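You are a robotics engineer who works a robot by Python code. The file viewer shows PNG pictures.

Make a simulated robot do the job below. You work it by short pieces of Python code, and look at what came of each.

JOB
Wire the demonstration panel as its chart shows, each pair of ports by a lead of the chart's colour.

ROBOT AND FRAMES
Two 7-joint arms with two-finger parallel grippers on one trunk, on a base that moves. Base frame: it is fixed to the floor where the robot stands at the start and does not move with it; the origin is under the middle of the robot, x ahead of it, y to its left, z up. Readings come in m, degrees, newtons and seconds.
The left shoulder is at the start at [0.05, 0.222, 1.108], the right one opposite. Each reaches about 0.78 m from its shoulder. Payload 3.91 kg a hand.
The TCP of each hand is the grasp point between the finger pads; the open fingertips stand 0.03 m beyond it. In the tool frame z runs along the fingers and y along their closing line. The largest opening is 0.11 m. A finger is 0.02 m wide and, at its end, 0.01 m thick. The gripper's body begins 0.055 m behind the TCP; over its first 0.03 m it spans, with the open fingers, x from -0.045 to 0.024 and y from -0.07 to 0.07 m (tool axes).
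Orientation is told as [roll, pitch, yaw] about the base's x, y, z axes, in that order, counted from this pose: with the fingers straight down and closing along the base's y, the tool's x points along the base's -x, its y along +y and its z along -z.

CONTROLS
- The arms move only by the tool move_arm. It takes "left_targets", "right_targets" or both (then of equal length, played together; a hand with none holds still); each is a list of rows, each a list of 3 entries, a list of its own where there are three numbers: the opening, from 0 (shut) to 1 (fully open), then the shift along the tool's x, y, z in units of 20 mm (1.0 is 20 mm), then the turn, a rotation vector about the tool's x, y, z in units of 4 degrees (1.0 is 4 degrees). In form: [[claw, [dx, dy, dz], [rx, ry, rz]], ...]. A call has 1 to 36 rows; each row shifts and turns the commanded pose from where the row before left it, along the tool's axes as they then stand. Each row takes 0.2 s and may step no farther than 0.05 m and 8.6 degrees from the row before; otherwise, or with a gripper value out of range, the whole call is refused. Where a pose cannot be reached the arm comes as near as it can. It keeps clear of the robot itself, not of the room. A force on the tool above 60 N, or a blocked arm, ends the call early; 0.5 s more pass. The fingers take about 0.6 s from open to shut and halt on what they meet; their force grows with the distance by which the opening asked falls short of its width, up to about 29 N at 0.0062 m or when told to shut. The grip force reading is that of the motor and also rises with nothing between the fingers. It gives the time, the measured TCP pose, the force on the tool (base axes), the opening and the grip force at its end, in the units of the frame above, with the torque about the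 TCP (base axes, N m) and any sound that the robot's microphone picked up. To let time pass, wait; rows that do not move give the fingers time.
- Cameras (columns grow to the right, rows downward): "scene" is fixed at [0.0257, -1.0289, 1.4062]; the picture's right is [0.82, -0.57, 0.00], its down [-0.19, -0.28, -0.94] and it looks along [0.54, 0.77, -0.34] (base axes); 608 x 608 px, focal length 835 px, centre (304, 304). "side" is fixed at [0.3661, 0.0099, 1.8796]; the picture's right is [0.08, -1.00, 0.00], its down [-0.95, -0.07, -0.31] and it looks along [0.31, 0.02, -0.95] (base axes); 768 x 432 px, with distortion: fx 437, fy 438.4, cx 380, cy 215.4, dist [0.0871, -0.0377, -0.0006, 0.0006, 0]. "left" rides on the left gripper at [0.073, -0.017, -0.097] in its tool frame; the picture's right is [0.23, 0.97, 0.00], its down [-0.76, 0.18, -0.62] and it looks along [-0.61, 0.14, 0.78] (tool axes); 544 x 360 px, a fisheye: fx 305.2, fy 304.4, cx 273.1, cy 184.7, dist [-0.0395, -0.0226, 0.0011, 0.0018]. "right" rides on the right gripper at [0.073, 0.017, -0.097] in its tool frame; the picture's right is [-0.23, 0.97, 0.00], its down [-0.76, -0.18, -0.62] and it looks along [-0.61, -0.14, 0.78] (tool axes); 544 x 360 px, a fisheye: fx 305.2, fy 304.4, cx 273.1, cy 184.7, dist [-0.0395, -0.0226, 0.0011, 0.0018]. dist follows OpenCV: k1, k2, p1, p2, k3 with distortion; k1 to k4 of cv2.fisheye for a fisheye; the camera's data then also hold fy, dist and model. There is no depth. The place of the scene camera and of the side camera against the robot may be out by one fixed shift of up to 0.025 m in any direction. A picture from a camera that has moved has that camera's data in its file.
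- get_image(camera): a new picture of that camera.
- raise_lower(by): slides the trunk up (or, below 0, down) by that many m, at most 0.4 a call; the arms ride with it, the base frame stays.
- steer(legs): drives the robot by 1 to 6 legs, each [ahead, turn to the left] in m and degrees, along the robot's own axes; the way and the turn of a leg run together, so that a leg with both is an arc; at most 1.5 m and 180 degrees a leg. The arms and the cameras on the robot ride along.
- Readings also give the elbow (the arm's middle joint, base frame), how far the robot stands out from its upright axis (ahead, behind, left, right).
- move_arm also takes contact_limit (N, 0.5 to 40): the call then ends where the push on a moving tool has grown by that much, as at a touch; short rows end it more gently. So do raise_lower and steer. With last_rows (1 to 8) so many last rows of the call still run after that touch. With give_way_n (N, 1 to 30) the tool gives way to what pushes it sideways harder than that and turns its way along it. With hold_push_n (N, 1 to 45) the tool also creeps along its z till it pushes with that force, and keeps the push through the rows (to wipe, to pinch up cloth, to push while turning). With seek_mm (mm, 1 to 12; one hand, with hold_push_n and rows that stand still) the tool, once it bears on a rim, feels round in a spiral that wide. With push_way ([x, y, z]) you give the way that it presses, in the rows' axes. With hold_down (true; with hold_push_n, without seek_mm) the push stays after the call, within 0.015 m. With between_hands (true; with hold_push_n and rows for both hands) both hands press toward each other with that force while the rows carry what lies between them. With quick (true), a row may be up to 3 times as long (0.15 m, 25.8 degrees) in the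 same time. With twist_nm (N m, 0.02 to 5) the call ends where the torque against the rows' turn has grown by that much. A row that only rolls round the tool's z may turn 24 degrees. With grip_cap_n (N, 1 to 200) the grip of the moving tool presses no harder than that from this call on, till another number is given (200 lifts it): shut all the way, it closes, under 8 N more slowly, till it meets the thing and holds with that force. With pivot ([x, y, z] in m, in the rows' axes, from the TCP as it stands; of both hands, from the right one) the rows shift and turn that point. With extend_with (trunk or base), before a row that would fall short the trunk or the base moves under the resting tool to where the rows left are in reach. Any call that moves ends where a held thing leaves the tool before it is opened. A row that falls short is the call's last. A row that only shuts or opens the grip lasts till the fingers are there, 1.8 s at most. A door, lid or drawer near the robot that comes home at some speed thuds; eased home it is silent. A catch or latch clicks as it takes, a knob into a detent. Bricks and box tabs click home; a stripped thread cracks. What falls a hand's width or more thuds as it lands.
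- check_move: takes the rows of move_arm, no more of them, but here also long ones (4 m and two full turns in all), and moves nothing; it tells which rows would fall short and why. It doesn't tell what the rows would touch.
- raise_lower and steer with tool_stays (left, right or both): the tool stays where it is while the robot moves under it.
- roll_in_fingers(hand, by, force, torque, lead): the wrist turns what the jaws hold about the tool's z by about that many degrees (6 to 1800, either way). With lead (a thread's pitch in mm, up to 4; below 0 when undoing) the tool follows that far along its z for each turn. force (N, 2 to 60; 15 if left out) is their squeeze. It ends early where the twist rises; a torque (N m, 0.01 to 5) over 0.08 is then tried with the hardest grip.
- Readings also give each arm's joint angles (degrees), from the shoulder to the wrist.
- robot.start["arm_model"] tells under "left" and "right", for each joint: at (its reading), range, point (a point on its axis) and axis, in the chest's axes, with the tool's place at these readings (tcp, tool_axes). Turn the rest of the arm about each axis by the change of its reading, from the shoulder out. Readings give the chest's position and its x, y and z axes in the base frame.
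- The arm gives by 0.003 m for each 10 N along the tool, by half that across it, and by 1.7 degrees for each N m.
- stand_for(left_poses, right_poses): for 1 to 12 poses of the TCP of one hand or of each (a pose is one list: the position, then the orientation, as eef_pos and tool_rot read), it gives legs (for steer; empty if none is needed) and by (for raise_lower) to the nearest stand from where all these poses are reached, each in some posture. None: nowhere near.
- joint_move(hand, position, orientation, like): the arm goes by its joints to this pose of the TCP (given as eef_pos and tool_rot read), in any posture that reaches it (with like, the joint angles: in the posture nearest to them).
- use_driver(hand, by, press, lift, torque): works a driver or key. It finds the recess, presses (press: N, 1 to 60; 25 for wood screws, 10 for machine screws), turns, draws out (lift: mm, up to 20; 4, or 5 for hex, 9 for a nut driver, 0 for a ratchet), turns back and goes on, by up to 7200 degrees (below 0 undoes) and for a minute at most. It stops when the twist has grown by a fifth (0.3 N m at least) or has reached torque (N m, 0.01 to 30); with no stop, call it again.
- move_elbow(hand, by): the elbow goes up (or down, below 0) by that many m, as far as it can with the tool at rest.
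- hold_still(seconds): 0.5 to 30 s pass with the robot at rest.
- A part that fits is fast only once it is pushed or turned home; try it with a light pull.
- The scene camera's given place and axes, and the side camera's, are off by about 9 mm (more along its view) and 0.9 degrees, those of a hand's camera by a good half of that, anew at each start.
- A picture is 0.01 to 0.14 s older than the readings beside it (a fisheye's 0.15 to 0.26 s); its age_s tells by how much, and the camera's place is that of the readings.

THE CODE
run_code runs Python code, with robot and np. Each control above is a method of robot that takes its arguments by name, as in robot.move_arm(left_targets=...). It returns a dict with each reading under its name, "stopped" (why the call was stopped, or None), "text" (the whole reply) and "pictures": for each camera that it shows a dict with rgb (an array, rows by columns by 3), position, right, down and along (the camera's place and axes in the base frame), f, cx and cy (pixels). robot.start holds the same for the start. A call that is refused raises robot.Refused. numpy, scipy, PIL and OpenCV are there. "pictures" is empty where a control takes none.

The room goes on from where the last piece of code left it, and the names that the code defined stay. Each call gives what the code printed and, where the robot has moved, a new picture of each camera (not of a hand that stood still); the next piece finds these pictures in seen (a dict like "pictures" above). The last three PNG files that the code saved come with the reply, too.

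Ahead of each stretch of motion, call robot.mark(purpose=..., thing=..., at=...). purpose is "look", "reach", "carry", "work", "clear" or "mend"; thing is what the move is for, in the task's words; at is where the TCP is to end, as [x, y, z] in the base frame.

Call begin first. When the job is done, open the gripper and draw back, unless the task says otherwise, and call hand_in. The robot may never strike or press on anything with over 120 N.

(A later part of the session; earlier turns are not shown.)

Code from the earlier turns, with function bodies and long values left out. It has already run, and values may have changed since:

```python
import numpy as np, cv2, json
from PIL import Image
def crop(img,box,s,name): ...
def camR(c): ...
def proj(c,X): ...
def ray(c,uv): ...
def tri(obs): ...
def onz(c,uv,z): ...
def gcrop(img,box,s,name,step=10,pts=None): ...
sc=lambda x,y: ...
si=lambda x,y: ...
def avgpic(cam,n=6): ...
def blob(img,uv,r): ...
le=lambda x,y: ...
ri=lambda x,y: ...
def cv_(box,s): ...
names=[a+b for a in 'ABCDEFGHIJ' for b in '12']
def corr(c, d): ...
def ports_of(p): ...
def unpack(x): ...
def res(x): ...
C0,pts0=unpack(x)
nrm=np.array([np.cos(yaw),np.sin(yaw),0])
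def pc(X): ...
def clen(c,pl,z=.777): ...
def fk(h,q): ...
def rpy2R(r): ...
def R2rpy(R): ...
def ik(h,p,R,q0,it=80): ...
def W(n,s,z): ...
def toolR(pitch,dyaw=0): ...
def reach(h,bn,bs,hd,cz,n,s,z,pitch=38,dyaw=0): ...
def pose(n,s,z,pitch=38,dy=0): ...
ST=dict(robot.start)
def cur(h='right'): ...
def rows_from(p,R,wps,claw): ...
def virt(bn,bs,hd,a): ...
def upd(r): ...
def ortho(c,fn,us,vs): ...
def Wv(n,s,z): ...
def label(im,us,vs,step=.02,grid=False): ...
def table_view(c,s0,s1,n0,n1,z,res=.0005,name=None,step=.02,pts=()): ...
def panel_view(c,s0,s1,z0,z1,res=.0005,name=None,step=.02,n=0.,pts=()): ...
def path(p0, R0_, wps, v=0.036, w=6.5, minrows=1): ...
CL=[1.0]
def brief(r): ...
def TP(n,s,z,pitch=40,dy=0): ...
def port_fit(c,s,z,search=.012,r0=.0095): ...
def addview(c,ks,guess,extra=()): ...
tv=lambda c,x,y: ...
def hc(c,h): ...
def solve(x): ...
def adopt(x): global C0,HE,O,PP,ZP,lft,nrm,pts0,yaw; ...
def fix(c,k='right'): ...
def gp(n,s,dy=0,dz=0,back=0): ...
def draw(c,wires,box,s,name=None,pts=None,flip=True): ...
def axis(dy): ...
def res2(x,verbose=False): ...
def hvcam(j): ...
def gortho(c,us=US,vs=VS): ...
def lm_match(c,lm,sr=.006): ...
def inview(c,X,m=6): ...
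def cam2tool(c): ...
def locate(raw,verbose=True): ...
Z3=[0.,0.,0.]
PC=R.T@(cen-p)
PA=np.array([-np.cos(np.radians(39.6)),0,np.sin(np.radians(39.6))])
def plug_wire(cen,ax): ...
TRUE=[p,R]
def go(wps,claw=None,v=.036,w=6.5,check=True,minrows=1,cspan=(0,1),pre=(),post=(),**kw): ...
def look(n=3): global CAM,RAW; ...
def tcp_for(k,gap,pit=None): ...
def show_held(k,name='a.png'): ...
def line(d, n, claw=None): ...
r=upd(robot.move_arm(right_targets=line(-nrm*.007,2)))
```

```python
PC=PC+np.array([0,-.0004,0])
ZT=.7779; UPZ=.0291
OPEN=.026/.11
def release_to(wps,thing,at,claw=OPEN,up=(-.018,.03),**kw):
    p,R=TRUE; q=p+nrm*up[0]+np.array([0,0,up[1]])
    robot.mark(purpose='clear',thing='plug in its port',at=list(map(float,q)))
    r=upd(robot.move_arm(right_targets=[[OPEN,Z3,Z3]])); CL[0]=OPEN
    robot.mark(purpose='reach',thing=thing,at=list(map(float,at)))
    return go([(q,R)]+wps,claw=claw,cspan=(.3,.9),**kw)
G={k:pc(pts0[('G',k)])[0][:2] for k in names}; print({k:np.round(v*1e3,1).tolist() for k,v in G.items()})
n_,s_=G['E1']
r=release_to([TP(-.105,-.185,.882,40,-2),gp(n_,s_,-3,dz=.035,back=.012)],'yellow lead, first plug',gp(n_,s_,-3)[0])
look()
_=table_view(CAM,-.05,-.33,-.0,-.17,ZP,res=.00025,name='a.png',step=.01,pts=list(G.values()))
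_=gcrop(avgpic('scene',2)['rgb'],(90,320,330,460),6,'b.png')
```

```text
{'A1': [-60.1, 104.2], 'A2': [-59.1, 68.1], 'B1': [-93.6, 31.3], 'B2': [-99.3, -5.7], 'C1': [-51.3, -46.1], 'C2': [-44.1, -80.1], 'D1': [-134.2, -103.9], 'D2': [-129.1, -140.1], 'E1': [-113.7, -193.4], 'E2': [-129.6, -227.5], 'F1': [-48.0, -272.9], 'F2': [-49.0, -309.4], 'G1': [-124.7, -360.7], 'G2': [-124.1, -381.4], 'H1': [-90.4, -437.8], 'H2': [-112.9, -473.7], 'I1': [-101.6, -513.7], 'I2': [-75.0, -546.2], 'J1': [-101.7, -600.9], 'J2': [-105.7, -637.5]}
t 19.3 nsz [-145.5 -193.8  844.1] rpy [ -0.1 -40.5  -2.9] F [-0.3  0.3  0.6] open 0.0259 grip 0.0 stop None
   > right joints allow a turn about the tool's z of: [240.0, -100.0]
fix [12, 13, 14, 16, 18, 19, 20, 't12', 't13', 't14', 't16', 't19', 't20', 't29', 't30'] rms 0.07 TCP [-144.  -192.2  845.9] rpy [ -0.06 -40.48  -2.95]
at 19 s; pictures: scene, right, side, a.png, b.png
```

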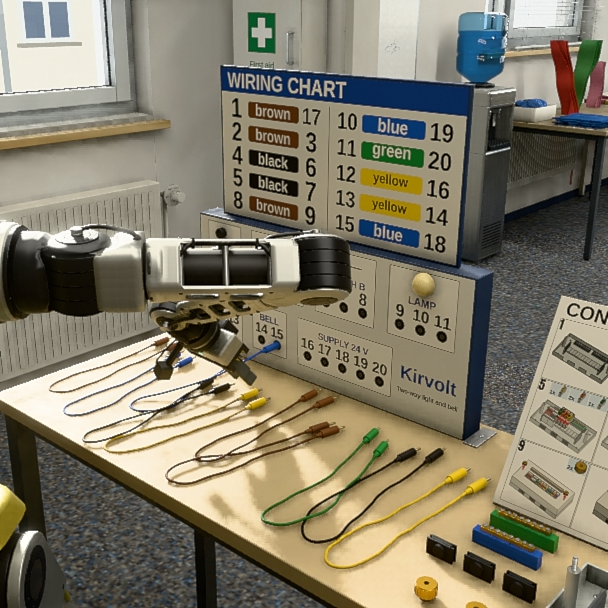

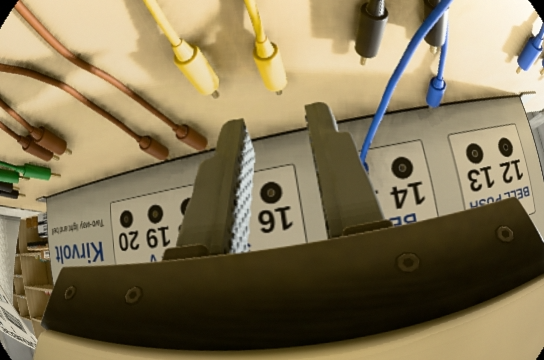

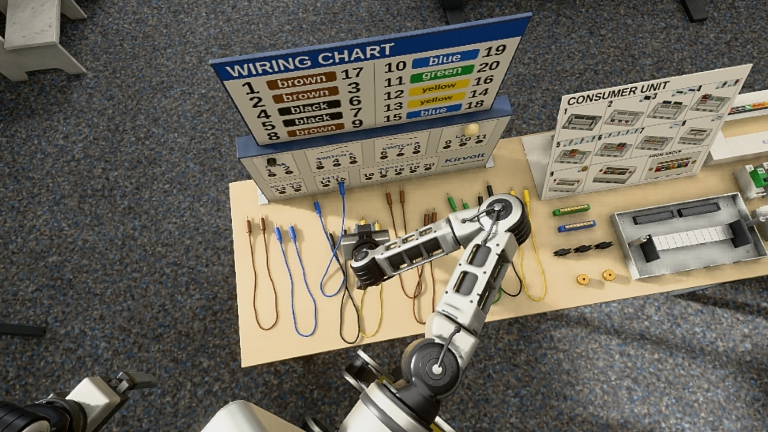

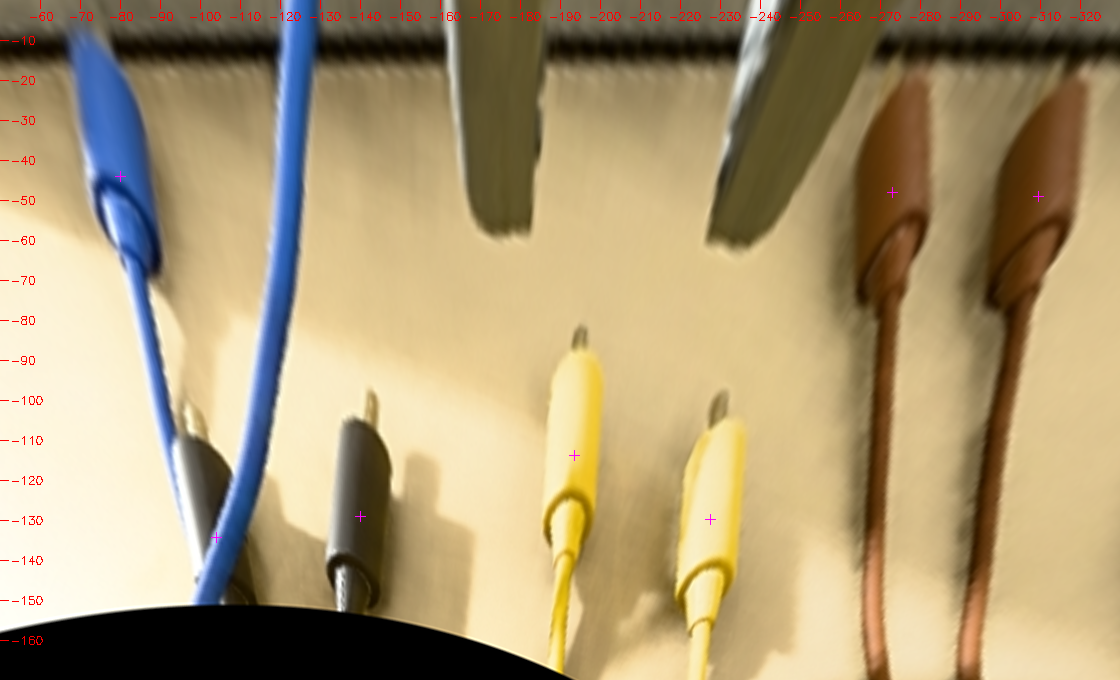

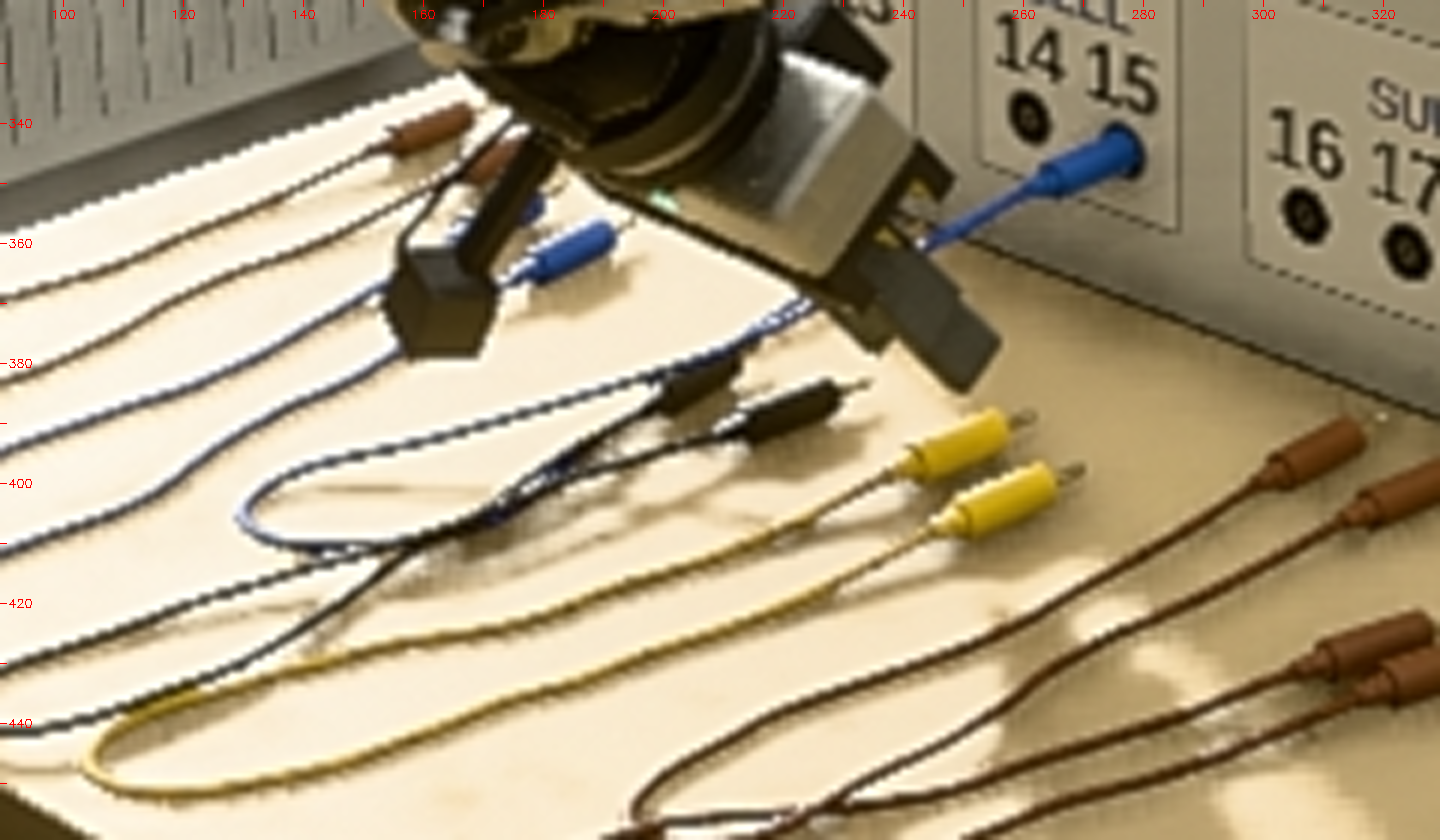

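```python
def grasp(n,s,dy,via=(),close=True,lim=2.5):
    r=go(list(via)+[gp(n,s,dy,dz=.011),gp(n,s,dy,dz=-.0035)],v=.005,contact_limit=lim)
    look(2)
    z=pc(TRUE[0])[0][2]
    if abs(z-(ZT+UPZ))>.0022: print('NOT AT TABLE HEIGHT',z); return False
    if close: shut()
    return True
def shut(name='a.png'):
    r=upd(robot.move_arm(right_targets=[[0.,Z3,Z3]])); CL[0]=0.; brief(r); look(3)
    p,R=TRUE; draw(CAM,plug_wire(p+R@PC,R@PA),(190,60,370,220),6,name)
grasp(-.1137,-.1933,-3)
```

```text
t 21.9 nsz [-134.  -190.6  810.2] rpy [ -0.1 -39.8  -3. ] F [-0.6 -0.5  1.3] open 0.0258 grip 0.1 stop stopped in row 11 (right hand): the force on the tool changed by as much as was asked; the commanded pose now lies on the row's line, as far along as the tool got
   > right joints allow a turn about the tool's z of: [240.0, -110.0]
   > stopped in row 11 (right hand): the force on the tool changed by as much as was asked; the commanded pose now lies on the row's line, as far along as the tool got
fix [12, 13, 14, 19, 20] rms 0.04 TCP [-133.5 -191.1  807.3] rpy [ -0.09 -39.49  -2.95]
t 22.5 nsz [-134.  -190.6  810.2] rpy [ -0.1 -39.8  -3. ] F [-0.8 -0.5 -0.6] open 0.0111 grip 29.0 stop None
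   > right joints allow a turn about the tool's z of: [240.0, -110.0]
fix [12, 13, 14, 19, 20] rms 0.03 TCP [-133.5 -191.1  807.2] rpy [ -0.08 -39.47  -2.98]
at 23 s; pictures: scene, right, side, a.png
```

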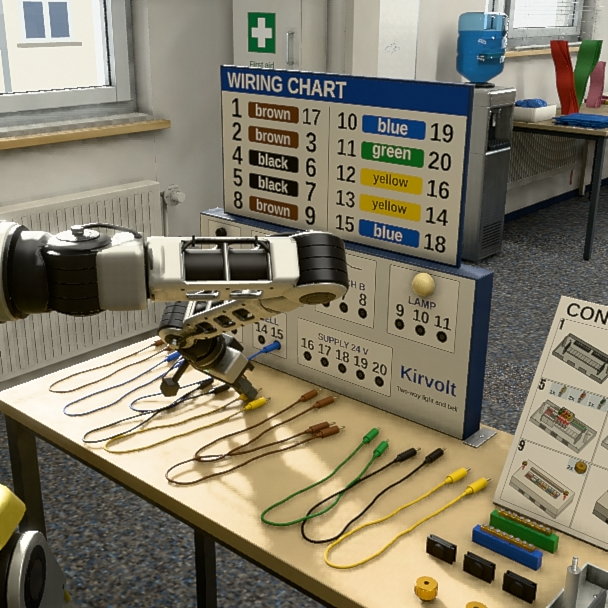

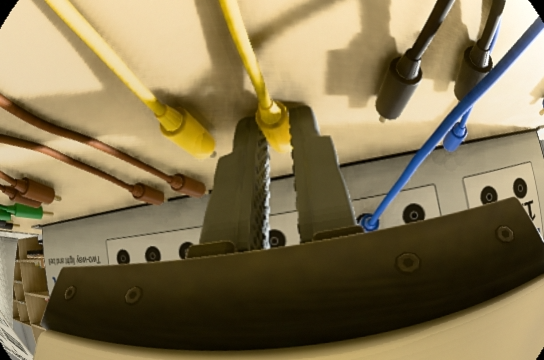

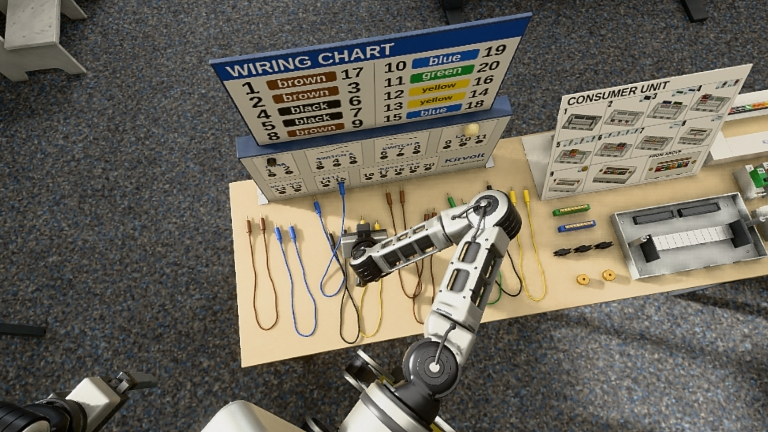

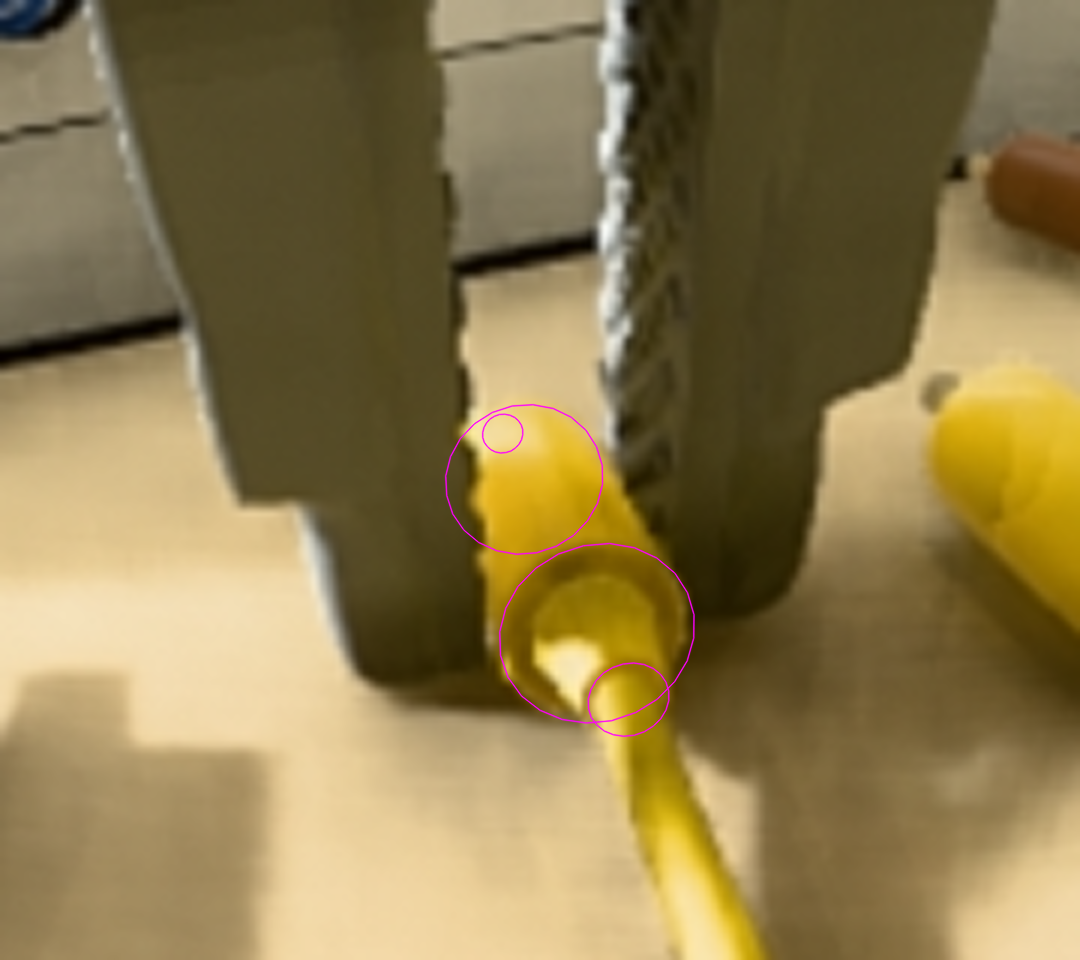

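```python
PC0=PC+np.array([0,.0002,0]); 
def set_held(n,s):
    global PC
    p,R=TRUE; d=(W(n,s,ZP)-p)@(R@PA)-PC0@PA; PC=PC0+np.clip(d,-.005,.005)*PA; print('plug ahead by %.1f mm'%(d*1e3))
set_held(-.1137,-.1933)
def carry(k,via,thing,gap=.013,v=.032):
    robot.mark(purpose='carry',thing=thing+' to port %d'%k,at=list(map(float,tcp_for(k,-.014)[0])))
    r=go(list(via)+[tcp_for(k,gap)],v=v); look(); show_held(k); return r
r=carry(13,[TP(-.128,-.183,.848,39.6,-2),TP(-.095,-.125,.872,39.6,0),TP(-.07,-.06,.860,39.6,0)],'yellow lead')
```

```text
plug ahead by 1.8 mm
t 24.6 nsz [-64.3 -39.5 853.5] rpy [  0.1 -40.1  -0.2] F [-0.9 -1.5  0.2] open 0.0111 grip 29.2 stop None
   > right joints allow a turn about the tool's z of: [270.0, -110.0]
fix [12, 14, 15, 16, 17, 18, 19, 't14', 't15', 't16', 't17', 't18', 't19'] rms 0.09 TCP [-63.  -40.4 852.3] rpy [  0.03 -39.92  -0.16]
tip n -13.0, off s -0.9 z 0.1
at 25 s; pictures: scene, right, side, a.png
```

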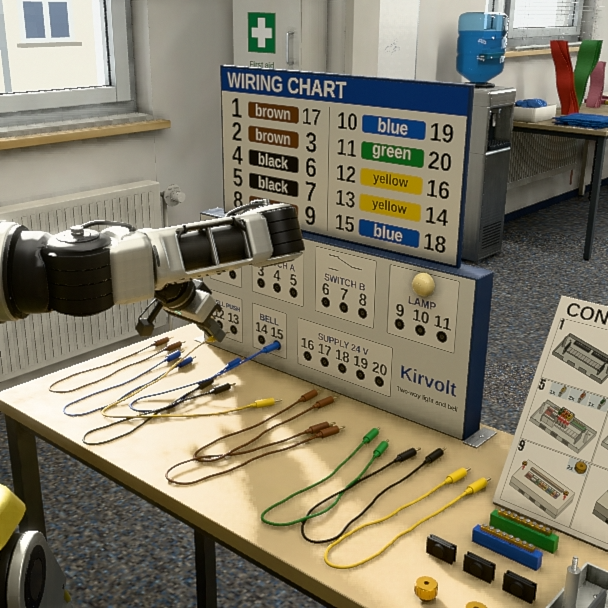

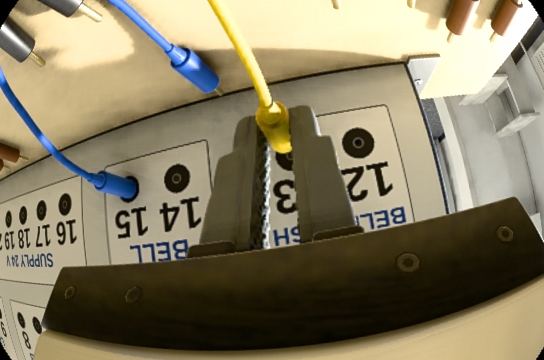

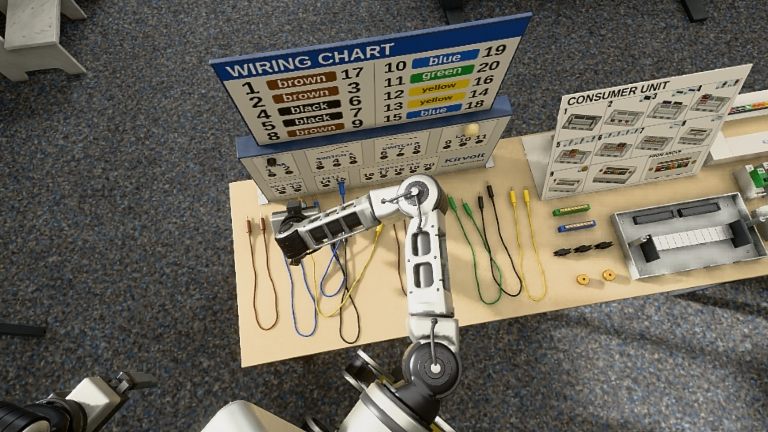

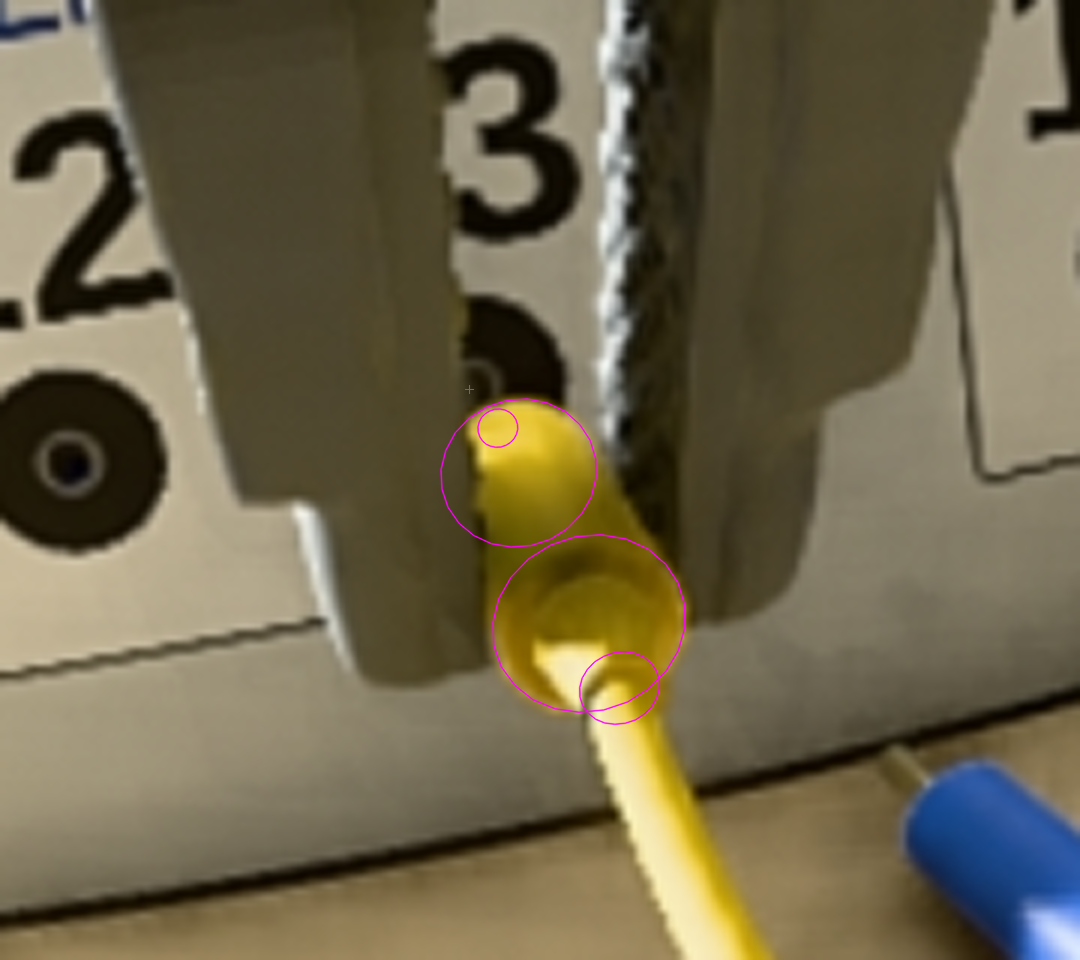

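```python
def depth():
    p,R=TRUE; return pc(p+R@(PC+.03*PA))[0][0]
def press(k,thing):
    d=depth(); push=.0205-d; n=max(2,int(round(push/.0035)))
    rows=line(nrm*push,n)+line(0*nrm,1)+line(-nrm*.008,2)
    r=upd(robot.move_arm(right_targets=rows)); brief(r); look(); show_held(k)
    ok=('snap' in r['text']) and depth()>.0125
    print('SEATED' if ok else 'CHECK'); return ok
def insert(k,thing):
    robot.mark(purpose='work',thing=thing+' into port %d'%k,at=list(map(float,tcp_for(k,-.014)[0])))
    r=go([tcp_for(k,.007),tcp_for(k,-.008)],v=.0055,contact_limit=7)
    look(2); d=depth(); print('depth %.1f'%(d*1e3))
    if d<.004: show_held(k); print('NOT IN'); return False
    return press(k,thing)
ok=insert(13,'yellow lead')
```

```text
t 25.9 nsz [-42.4 -37.5 855.2] rpy [ -0.1 -39.6  -0. ] F [-3.6 -0.3 -1.4] open 0.0111 grip 29.4 stop None
   > right joints allow a turn about the tool's z of: [280.0, -110.0]
fix [12, 14, 15, 16, 17, 18, 't14', 't15', 't16', 't17', 't18', 't27'] rms 0.07 TCP [-45.1 -39.7 852.5] rpy [ -0.05 -39.35  -0.03]
depth 4.7
t 27.8 nsz [-34.5 -39.4 854.7] rpy [ -0.2 -39.5  -0. ] F [-3.2 -1.1 -0.3] open 0.0111 grip 29.3 stop None
   > right joints allow a turn about the tool's z of: [280.0, -110.0]
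   > heard: snap
fix [12, 14, 15, 16, 17, 18, 't14', 't15', 't16', 't17'] rms 0.11 TCP [-34.8 -39.5 852.7] rpy [ -0.14 -39.25   0.01]
tip n 15.0, off s -0.0 z -0.1
SEATED
at 28 s; pictures: scene, right, side, a.png
```

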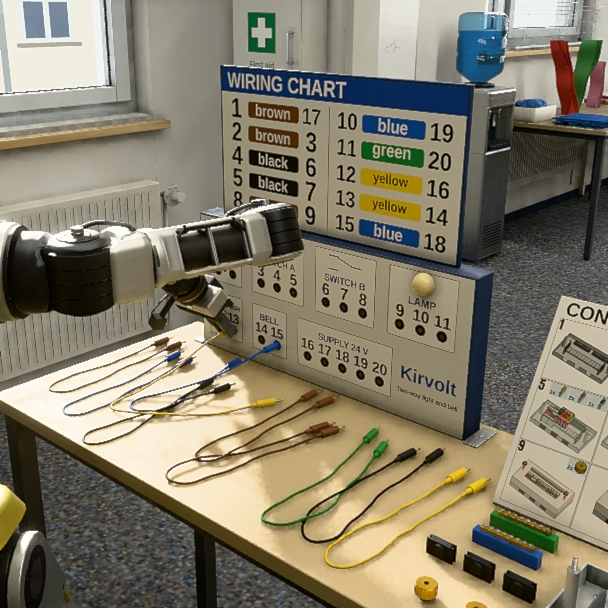

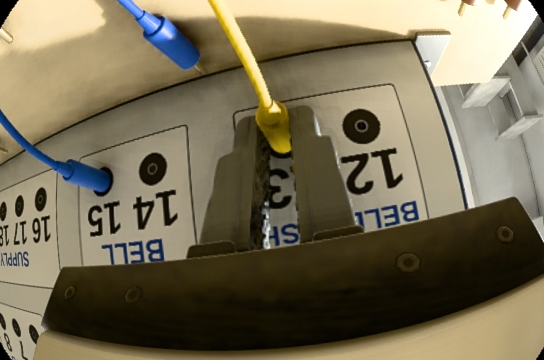

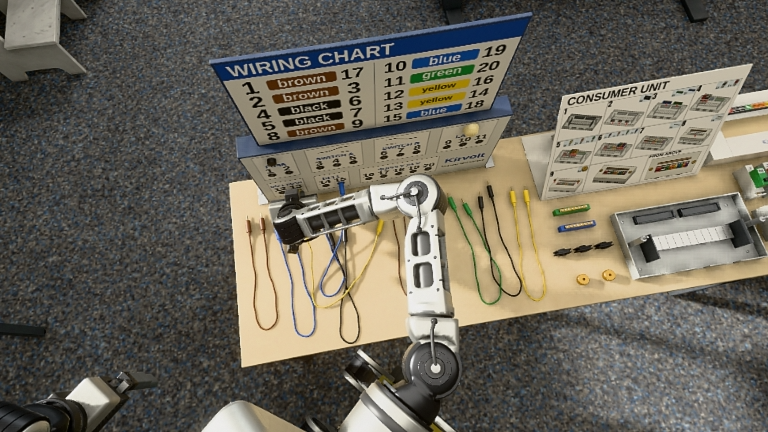

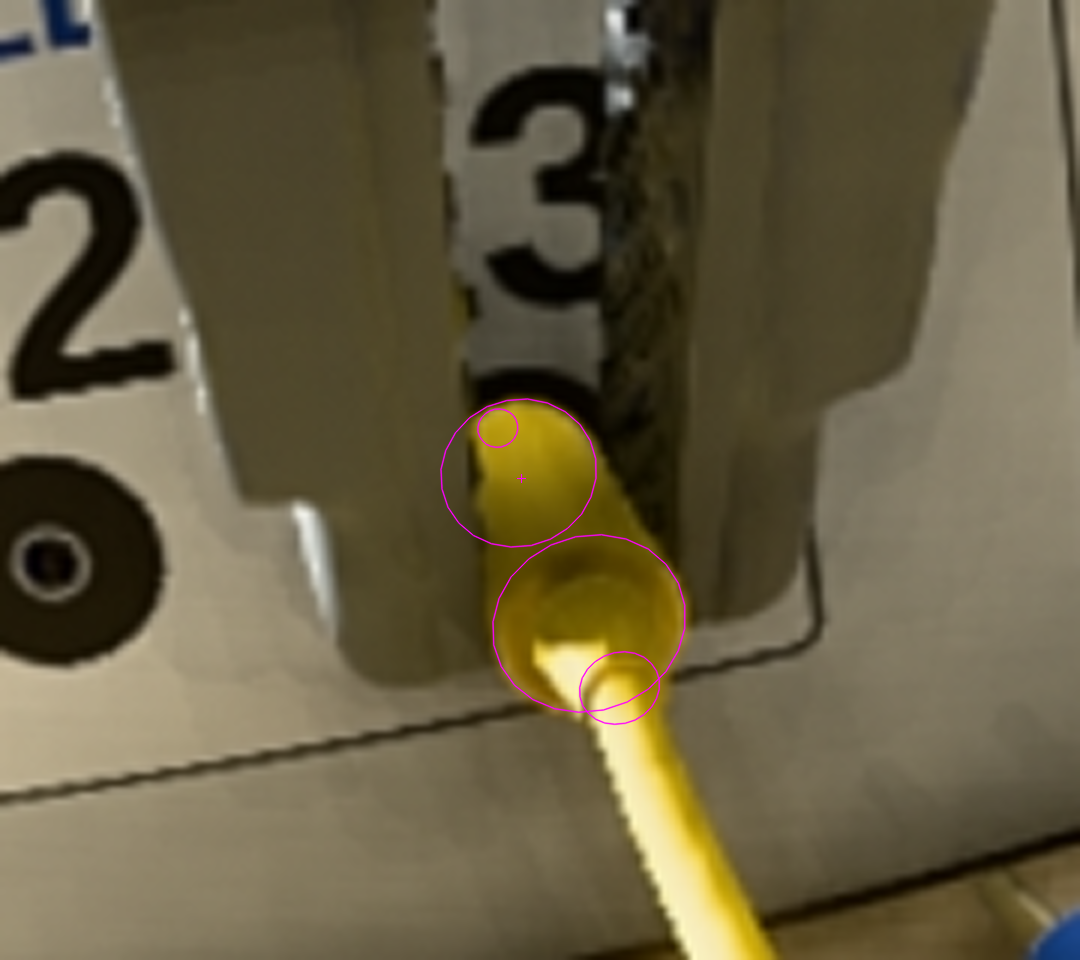

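```python
r=upd(robot.move_arm(right_targets=line(-nrm*.0033,1))); brief(r); look(); show_held(13,None)
def survey(s0,s1,n0=0.,n1=-.3,res=.0005,name='b.png'):
    global SC,SI
    SC=fix(avgpic('scene',2),'scene'); SI=fix(avgpic('side',2),'side')
    a=table_view(SC,s0,s1,n0,n1,ZP,res); b=table_view(SI,s0,s1,n0,n1,ZP,res)
    Image.fromarray(np.hstack([a,b]) if a.shape[1]<=1.3*a.shape[0] else np.vstack([a,b])).save(name)
survey(.02,-.34,0,-.36)
```

```text
t 28.3 nsz [-34.6 -39.6 854.4] rpy [ -0. -40.  -0.] F [ 6.4  1.5 -1.7] open 0.0111 grip 29.2 stop None
   > right joints allow a turn about the tool's z of: [280.0, -110.0]
fix [12, 14, 15, 16, 17, 18, 't14', 't15', 't16', 't17'] rms 0.10 TCP [-35.  -39.6 852.3] rpy [  0.07 -39.7   -0.1 ]
tip n 14.9, off s -0.0 z -0.0
at 28 s; pictures: scene, side, b.png
```

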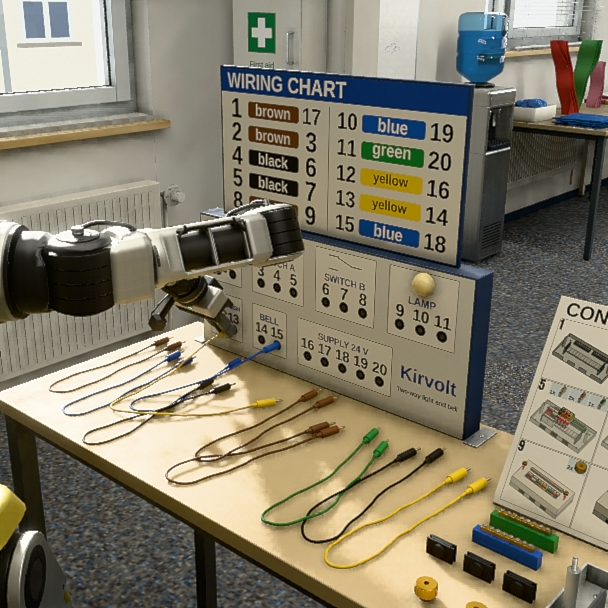

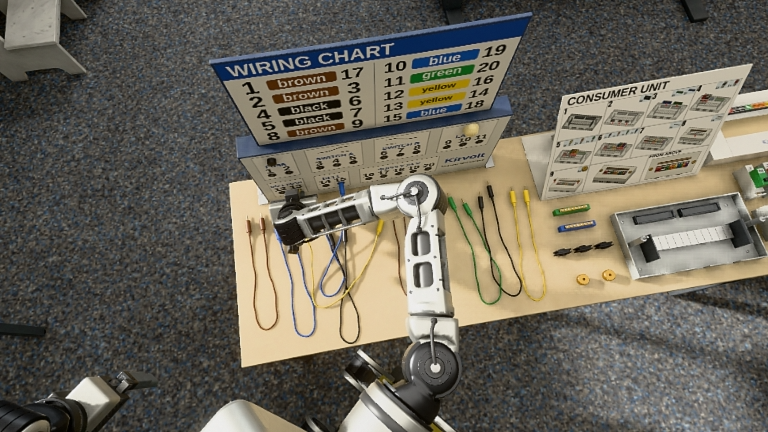

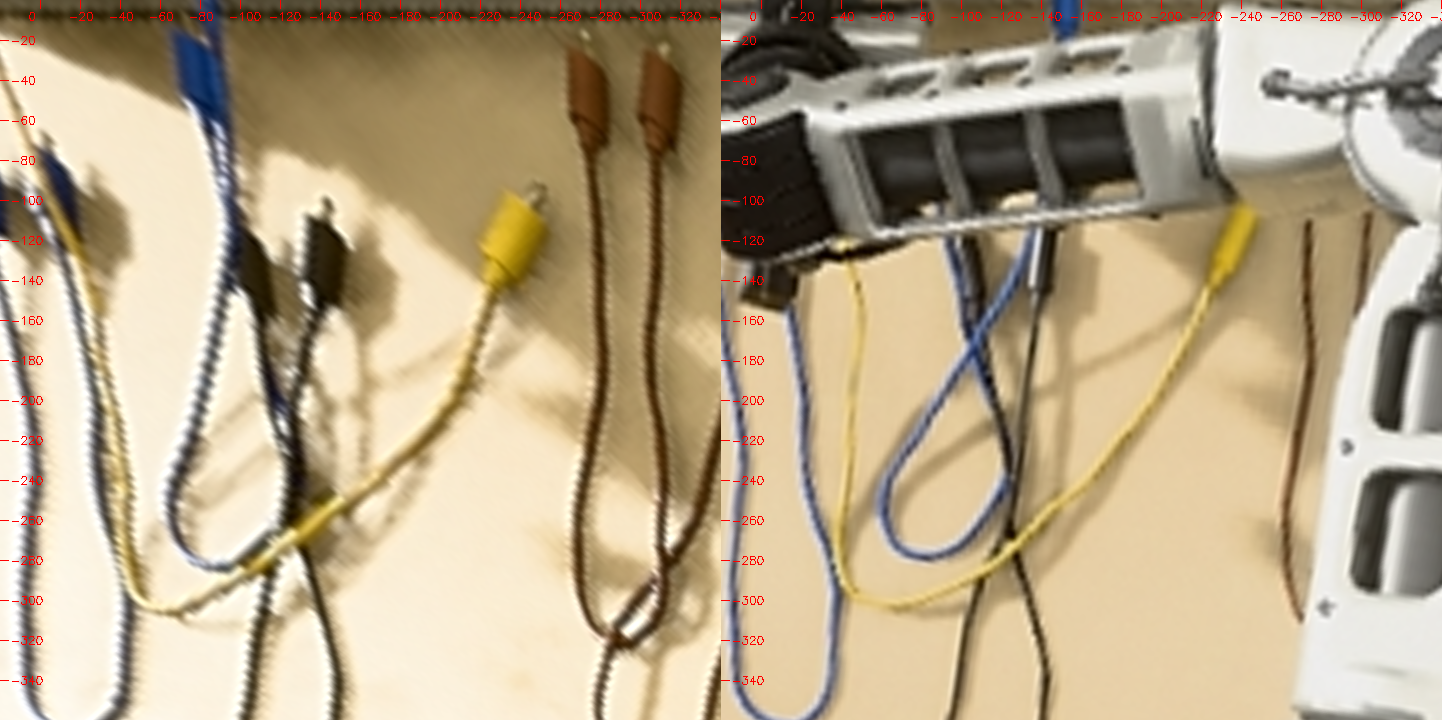

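```python
def hover_view(n,s,dy,name='a.png',half=.07):
    a=table_view(CAM,s+half,s-half,n+.06,n-.06,ZP,res=.0002,step=.01,pts=[(n,s),(n+.03*np.cos(np.radians(dy)),s+.03*np.sin(np.radians(dy))),(n-.026*np.cos(np.radians(dy)),s-.026*np.sin(np.radians(dy)))])
    uv=proj(CAM,W(n,s,ZP))[0]; x0=int(np.clip(uv[0]-75,0,394)); y0=int(np.clip(uv[1]-60,0,210))
    b=draw(CAM,plug_wire(W(n,s,ZP),axis(dy)),(x0,y0,x0+150,y0+150),4)
    h=min(a.shape[0],b.shape[0]); Image.fromarray(np.hstack([a[:h],b[:h]])).save(name)
n_,s_,d_=-.119,-.237,-24
r=release_to([TP(-.10,-.14,.888,40,-10),TP(-.135,-.21,.862,40,-21),gp(n_,s_,d_,dz=.026,back=.008)],'yellow lead, second plug',gp(n_,s_,d_)[0])
look(); hover_view(n_,s_,d_)
```

```text
t 31.6 nsz [-144.5 -226.2  835.7] rpy [  0.2 -40.  -23.9] F [-0.4  0.2 -0.4] open 0.0264 grip 0.1 stop None
   > right joints allow a turn about the tool's z of: [220.0, -120.0]
fix [14, 15, 16, 18, 19] rms 0.07 TCP [-145.7 -226.9  834.4] rpy [ -0.   -39.68 -23.67]
at 32 s; pictures: scene, right, side, a.png
```

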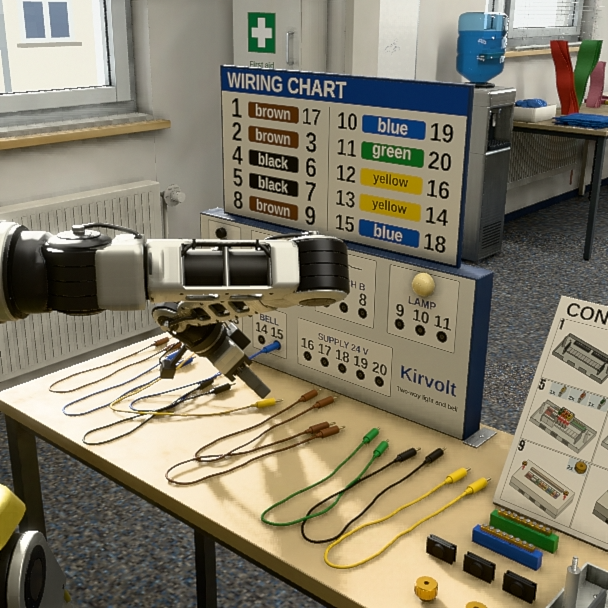

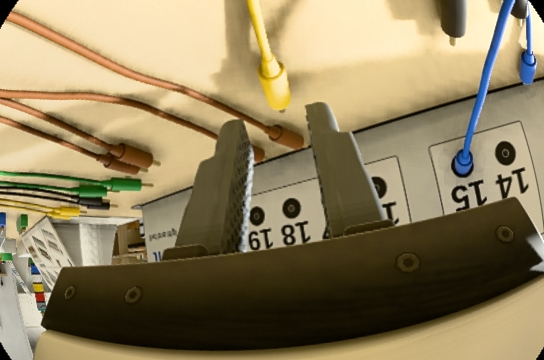

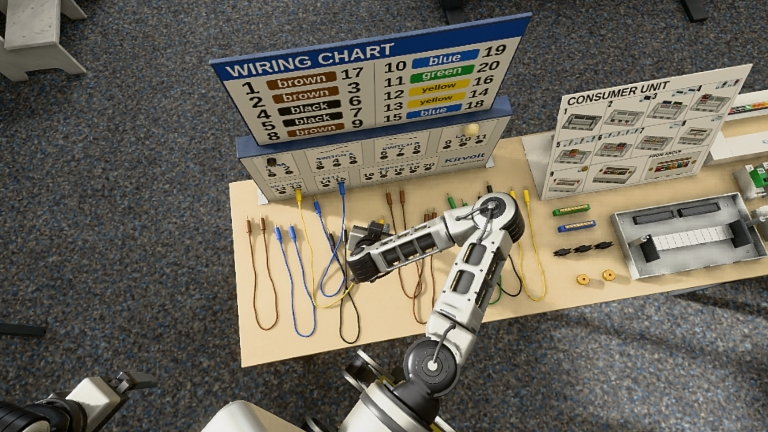

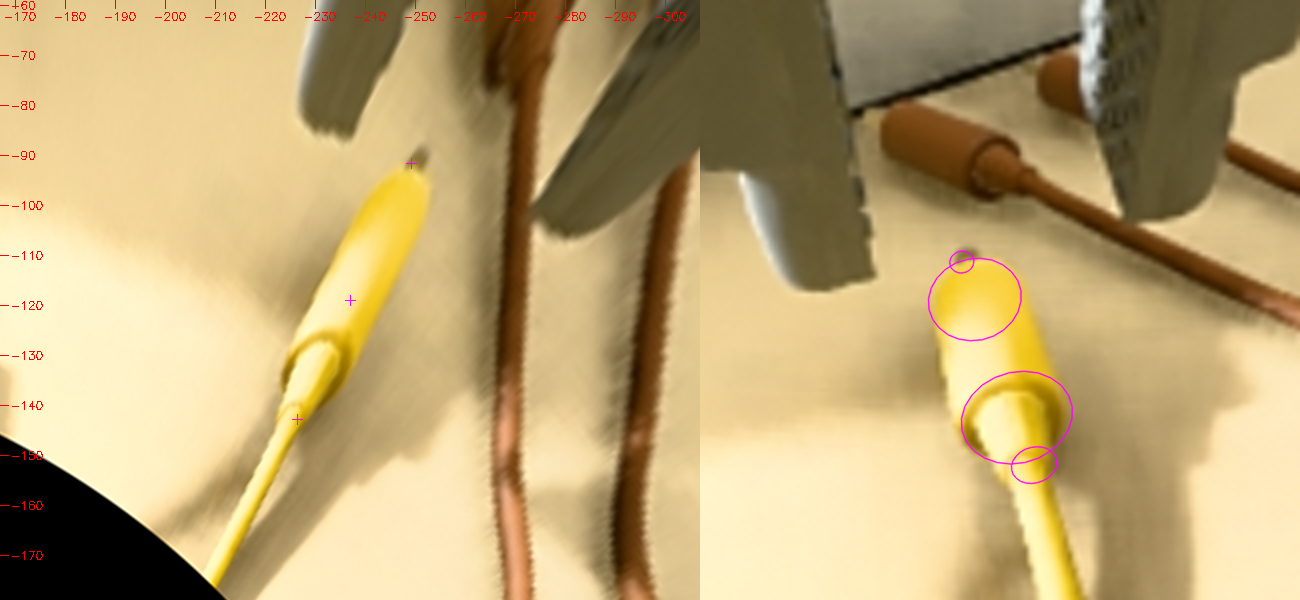

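```python
def press(k,thing,cmd):
    # cmd: commanded depth of the pin now
    push=.0215-cmd; n=max(2,int(round(push/.004)))
    rows=line(nrm*push,n)+line(0*nrm,1)+line(-nrm*.0082,2)
    r=upd(robot.move_arm(right_targets=rows)); brief(r); look(); show_held(k)
    F=np.array(ST['right_contact_force'])@nrm
    ok=('snap' in r['text']) and depth()>.0125
    print('SEATED' if ok else 'CHECK','pull %.1f N'%F); return ok
def insert(k,thing):
    robot.mark(purpose='work',thing=thing+' into port %d'%k,at=list(map(float,tcp_for(k,-.014)[0])))
    r=go([tcp_for(k,.007),tcp_for(k,-.009)],v=.0055,contact_limit=8)
    look(2); d=depth(); F=np.array(ST['right_contact_force'])@nrm; print('depth %.1f'%(d*1e3))
    if d<.0035: show_held(k); print('NOT IN'); return False
    return press(k,thing,d-F/2600)
n_,s_,d_=-.1175,-.237,-25.5
if grasp(n_,s_,d_):
    set_held(n_,s_)
    r=carry(14,[TP(-.128,-.22,.85,39.6,-20),TP(-.095,-.165,.875,39.6,-8),TP(-.073,-.118,.866,39.6,-1)],'yellow lead')
```

```text
t 33.9 nsz [-133.9 -227.8  808.5] rpy [  0.  -40.3 -25.5] F [-1.4  0.6  0. ] open 0.0264 grip 0.0 stop stopped in row 9 (right hand): the force on the tool changed by as much as was asked; the commanded pose now lies on the row's line, as far along as the tool got
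   > right joints allow a turn about the tool's z of: [220.0, -130.0]
   > stopped in row 9 (right hand): the force on the tool changed by as much as was asked; the commanded pose now lies on the row's line, as far along as the tool got
fix [14, 15, 18, 19] rms 0.04 TCP [-133.6 -229.2  807.2] rpy [ -0.17 -40.14 -25.38]
t 34.5 nsz [-133.8 -227.9  808.6] rpy [  0.  -40.3 -25.5] F [-0.7  0.6  0.5] open 0.0114 grip 28.9 stop None
   > right joints allow a turn about the tool's z of: [220.0, -130.0]
fix [14, 15, 16, 18] rms 0.06 TCP [-133.5 -229.2  807.1] rpy [ -0.1  -40.11 -25.41]
plug ahead by -0.6 mm
t 36.3 nsz [ -58.9 -113.9  856.5] rpy [ -0.3 -40.2  -0.2] F [0.4 0.3 0.1] open 0.0114 grip 29.8 stop None
   > right joints allow a turn about the tool's z of: [260.0, -100.0]
fix [12, 13, 16, 17, 18, 19, 20, 't12', 't13', 't16', 't17', 't18', 't19', 't20', 't28'] rms 0.08 TCP [ -61.  -113.9  853.6] rpy [ -0.26 -39.88  -0.15]
tip n -13.4, off s -0.5 z 1.4
at 36 s; pictures: scene, right, side, a.png
```

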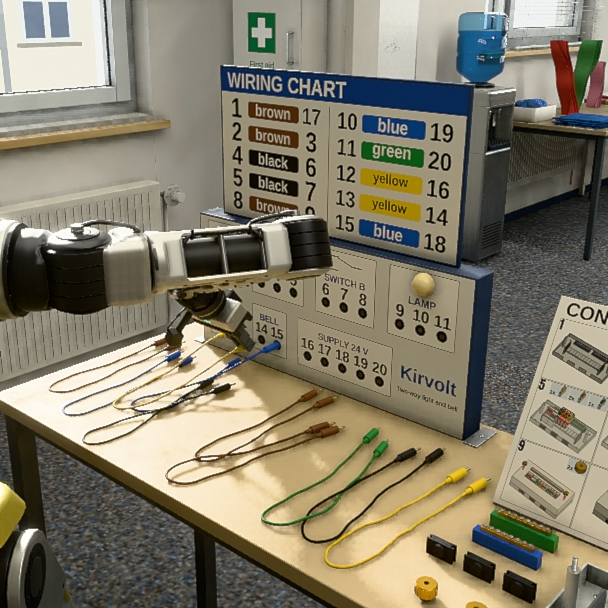

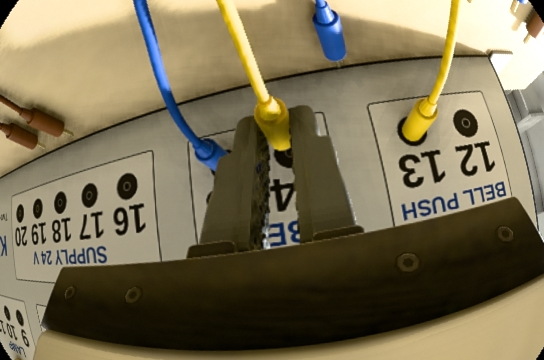

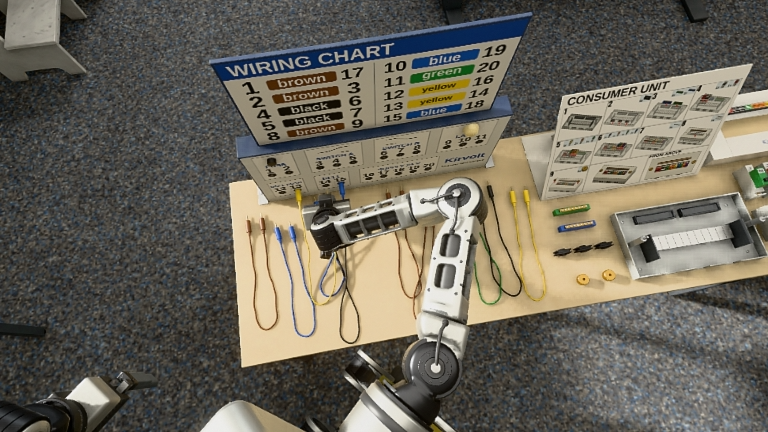

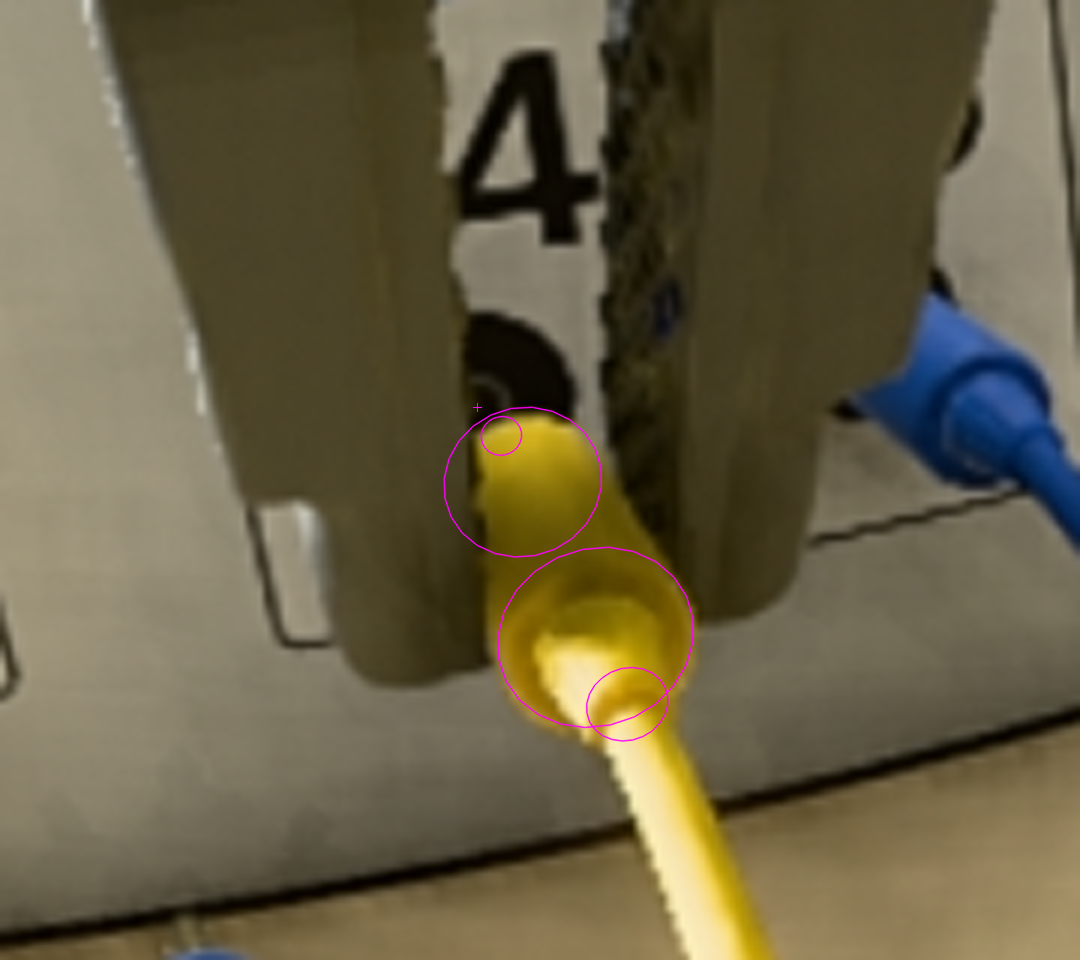

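```python
PU=np.array([-PA[2],0,PA[0]])  # 'up' in the tool frame
print(TRUE[1]@PU)
def adj(fwd=0,up=0,left=0):
    global PC; PC=PC+(fwd*PA+up*PU+np.array([0,left,0]))*1e-3
adj(-1.2,-.45)
ok=insert(14,'yellow lead')
```

```text
[-0.0056  0.0022  1.    ]
t 38.0 nsz [ -44.8 -112.9  854.3] rpy [  0.4 -39.8  -0.2] F [-0.5 -0.9  2. ] open 0.0114 grip 28.9 stop stopped in row 6 (right hand): the force on the tool changed by as much as was asked; the commanded pose now lies on the row's line, as far along as the tool got
   > right joints allow a turn about the tool's z of: [260.0, -100.0]
   > stopped in row 6 (right hand): the force on the tool changed by as much as was asked; the commanded pose now lies on the row's line, as far along as the tool got
fix [12, 13, 16, 17, 18, 19, 20, 't12', 't13', 't16', 't17', 't18', 't19', 't20', 't28'] rms 0.08 TCP [ -45.3 -113.6  852.6] rpy [  0.35 -39.62  -0.06]
depth 1.1
tip n 1.1, off s 0.4 z -0.3
NOT IN
at 38 s; pictures: scene, right, side, a.png
```

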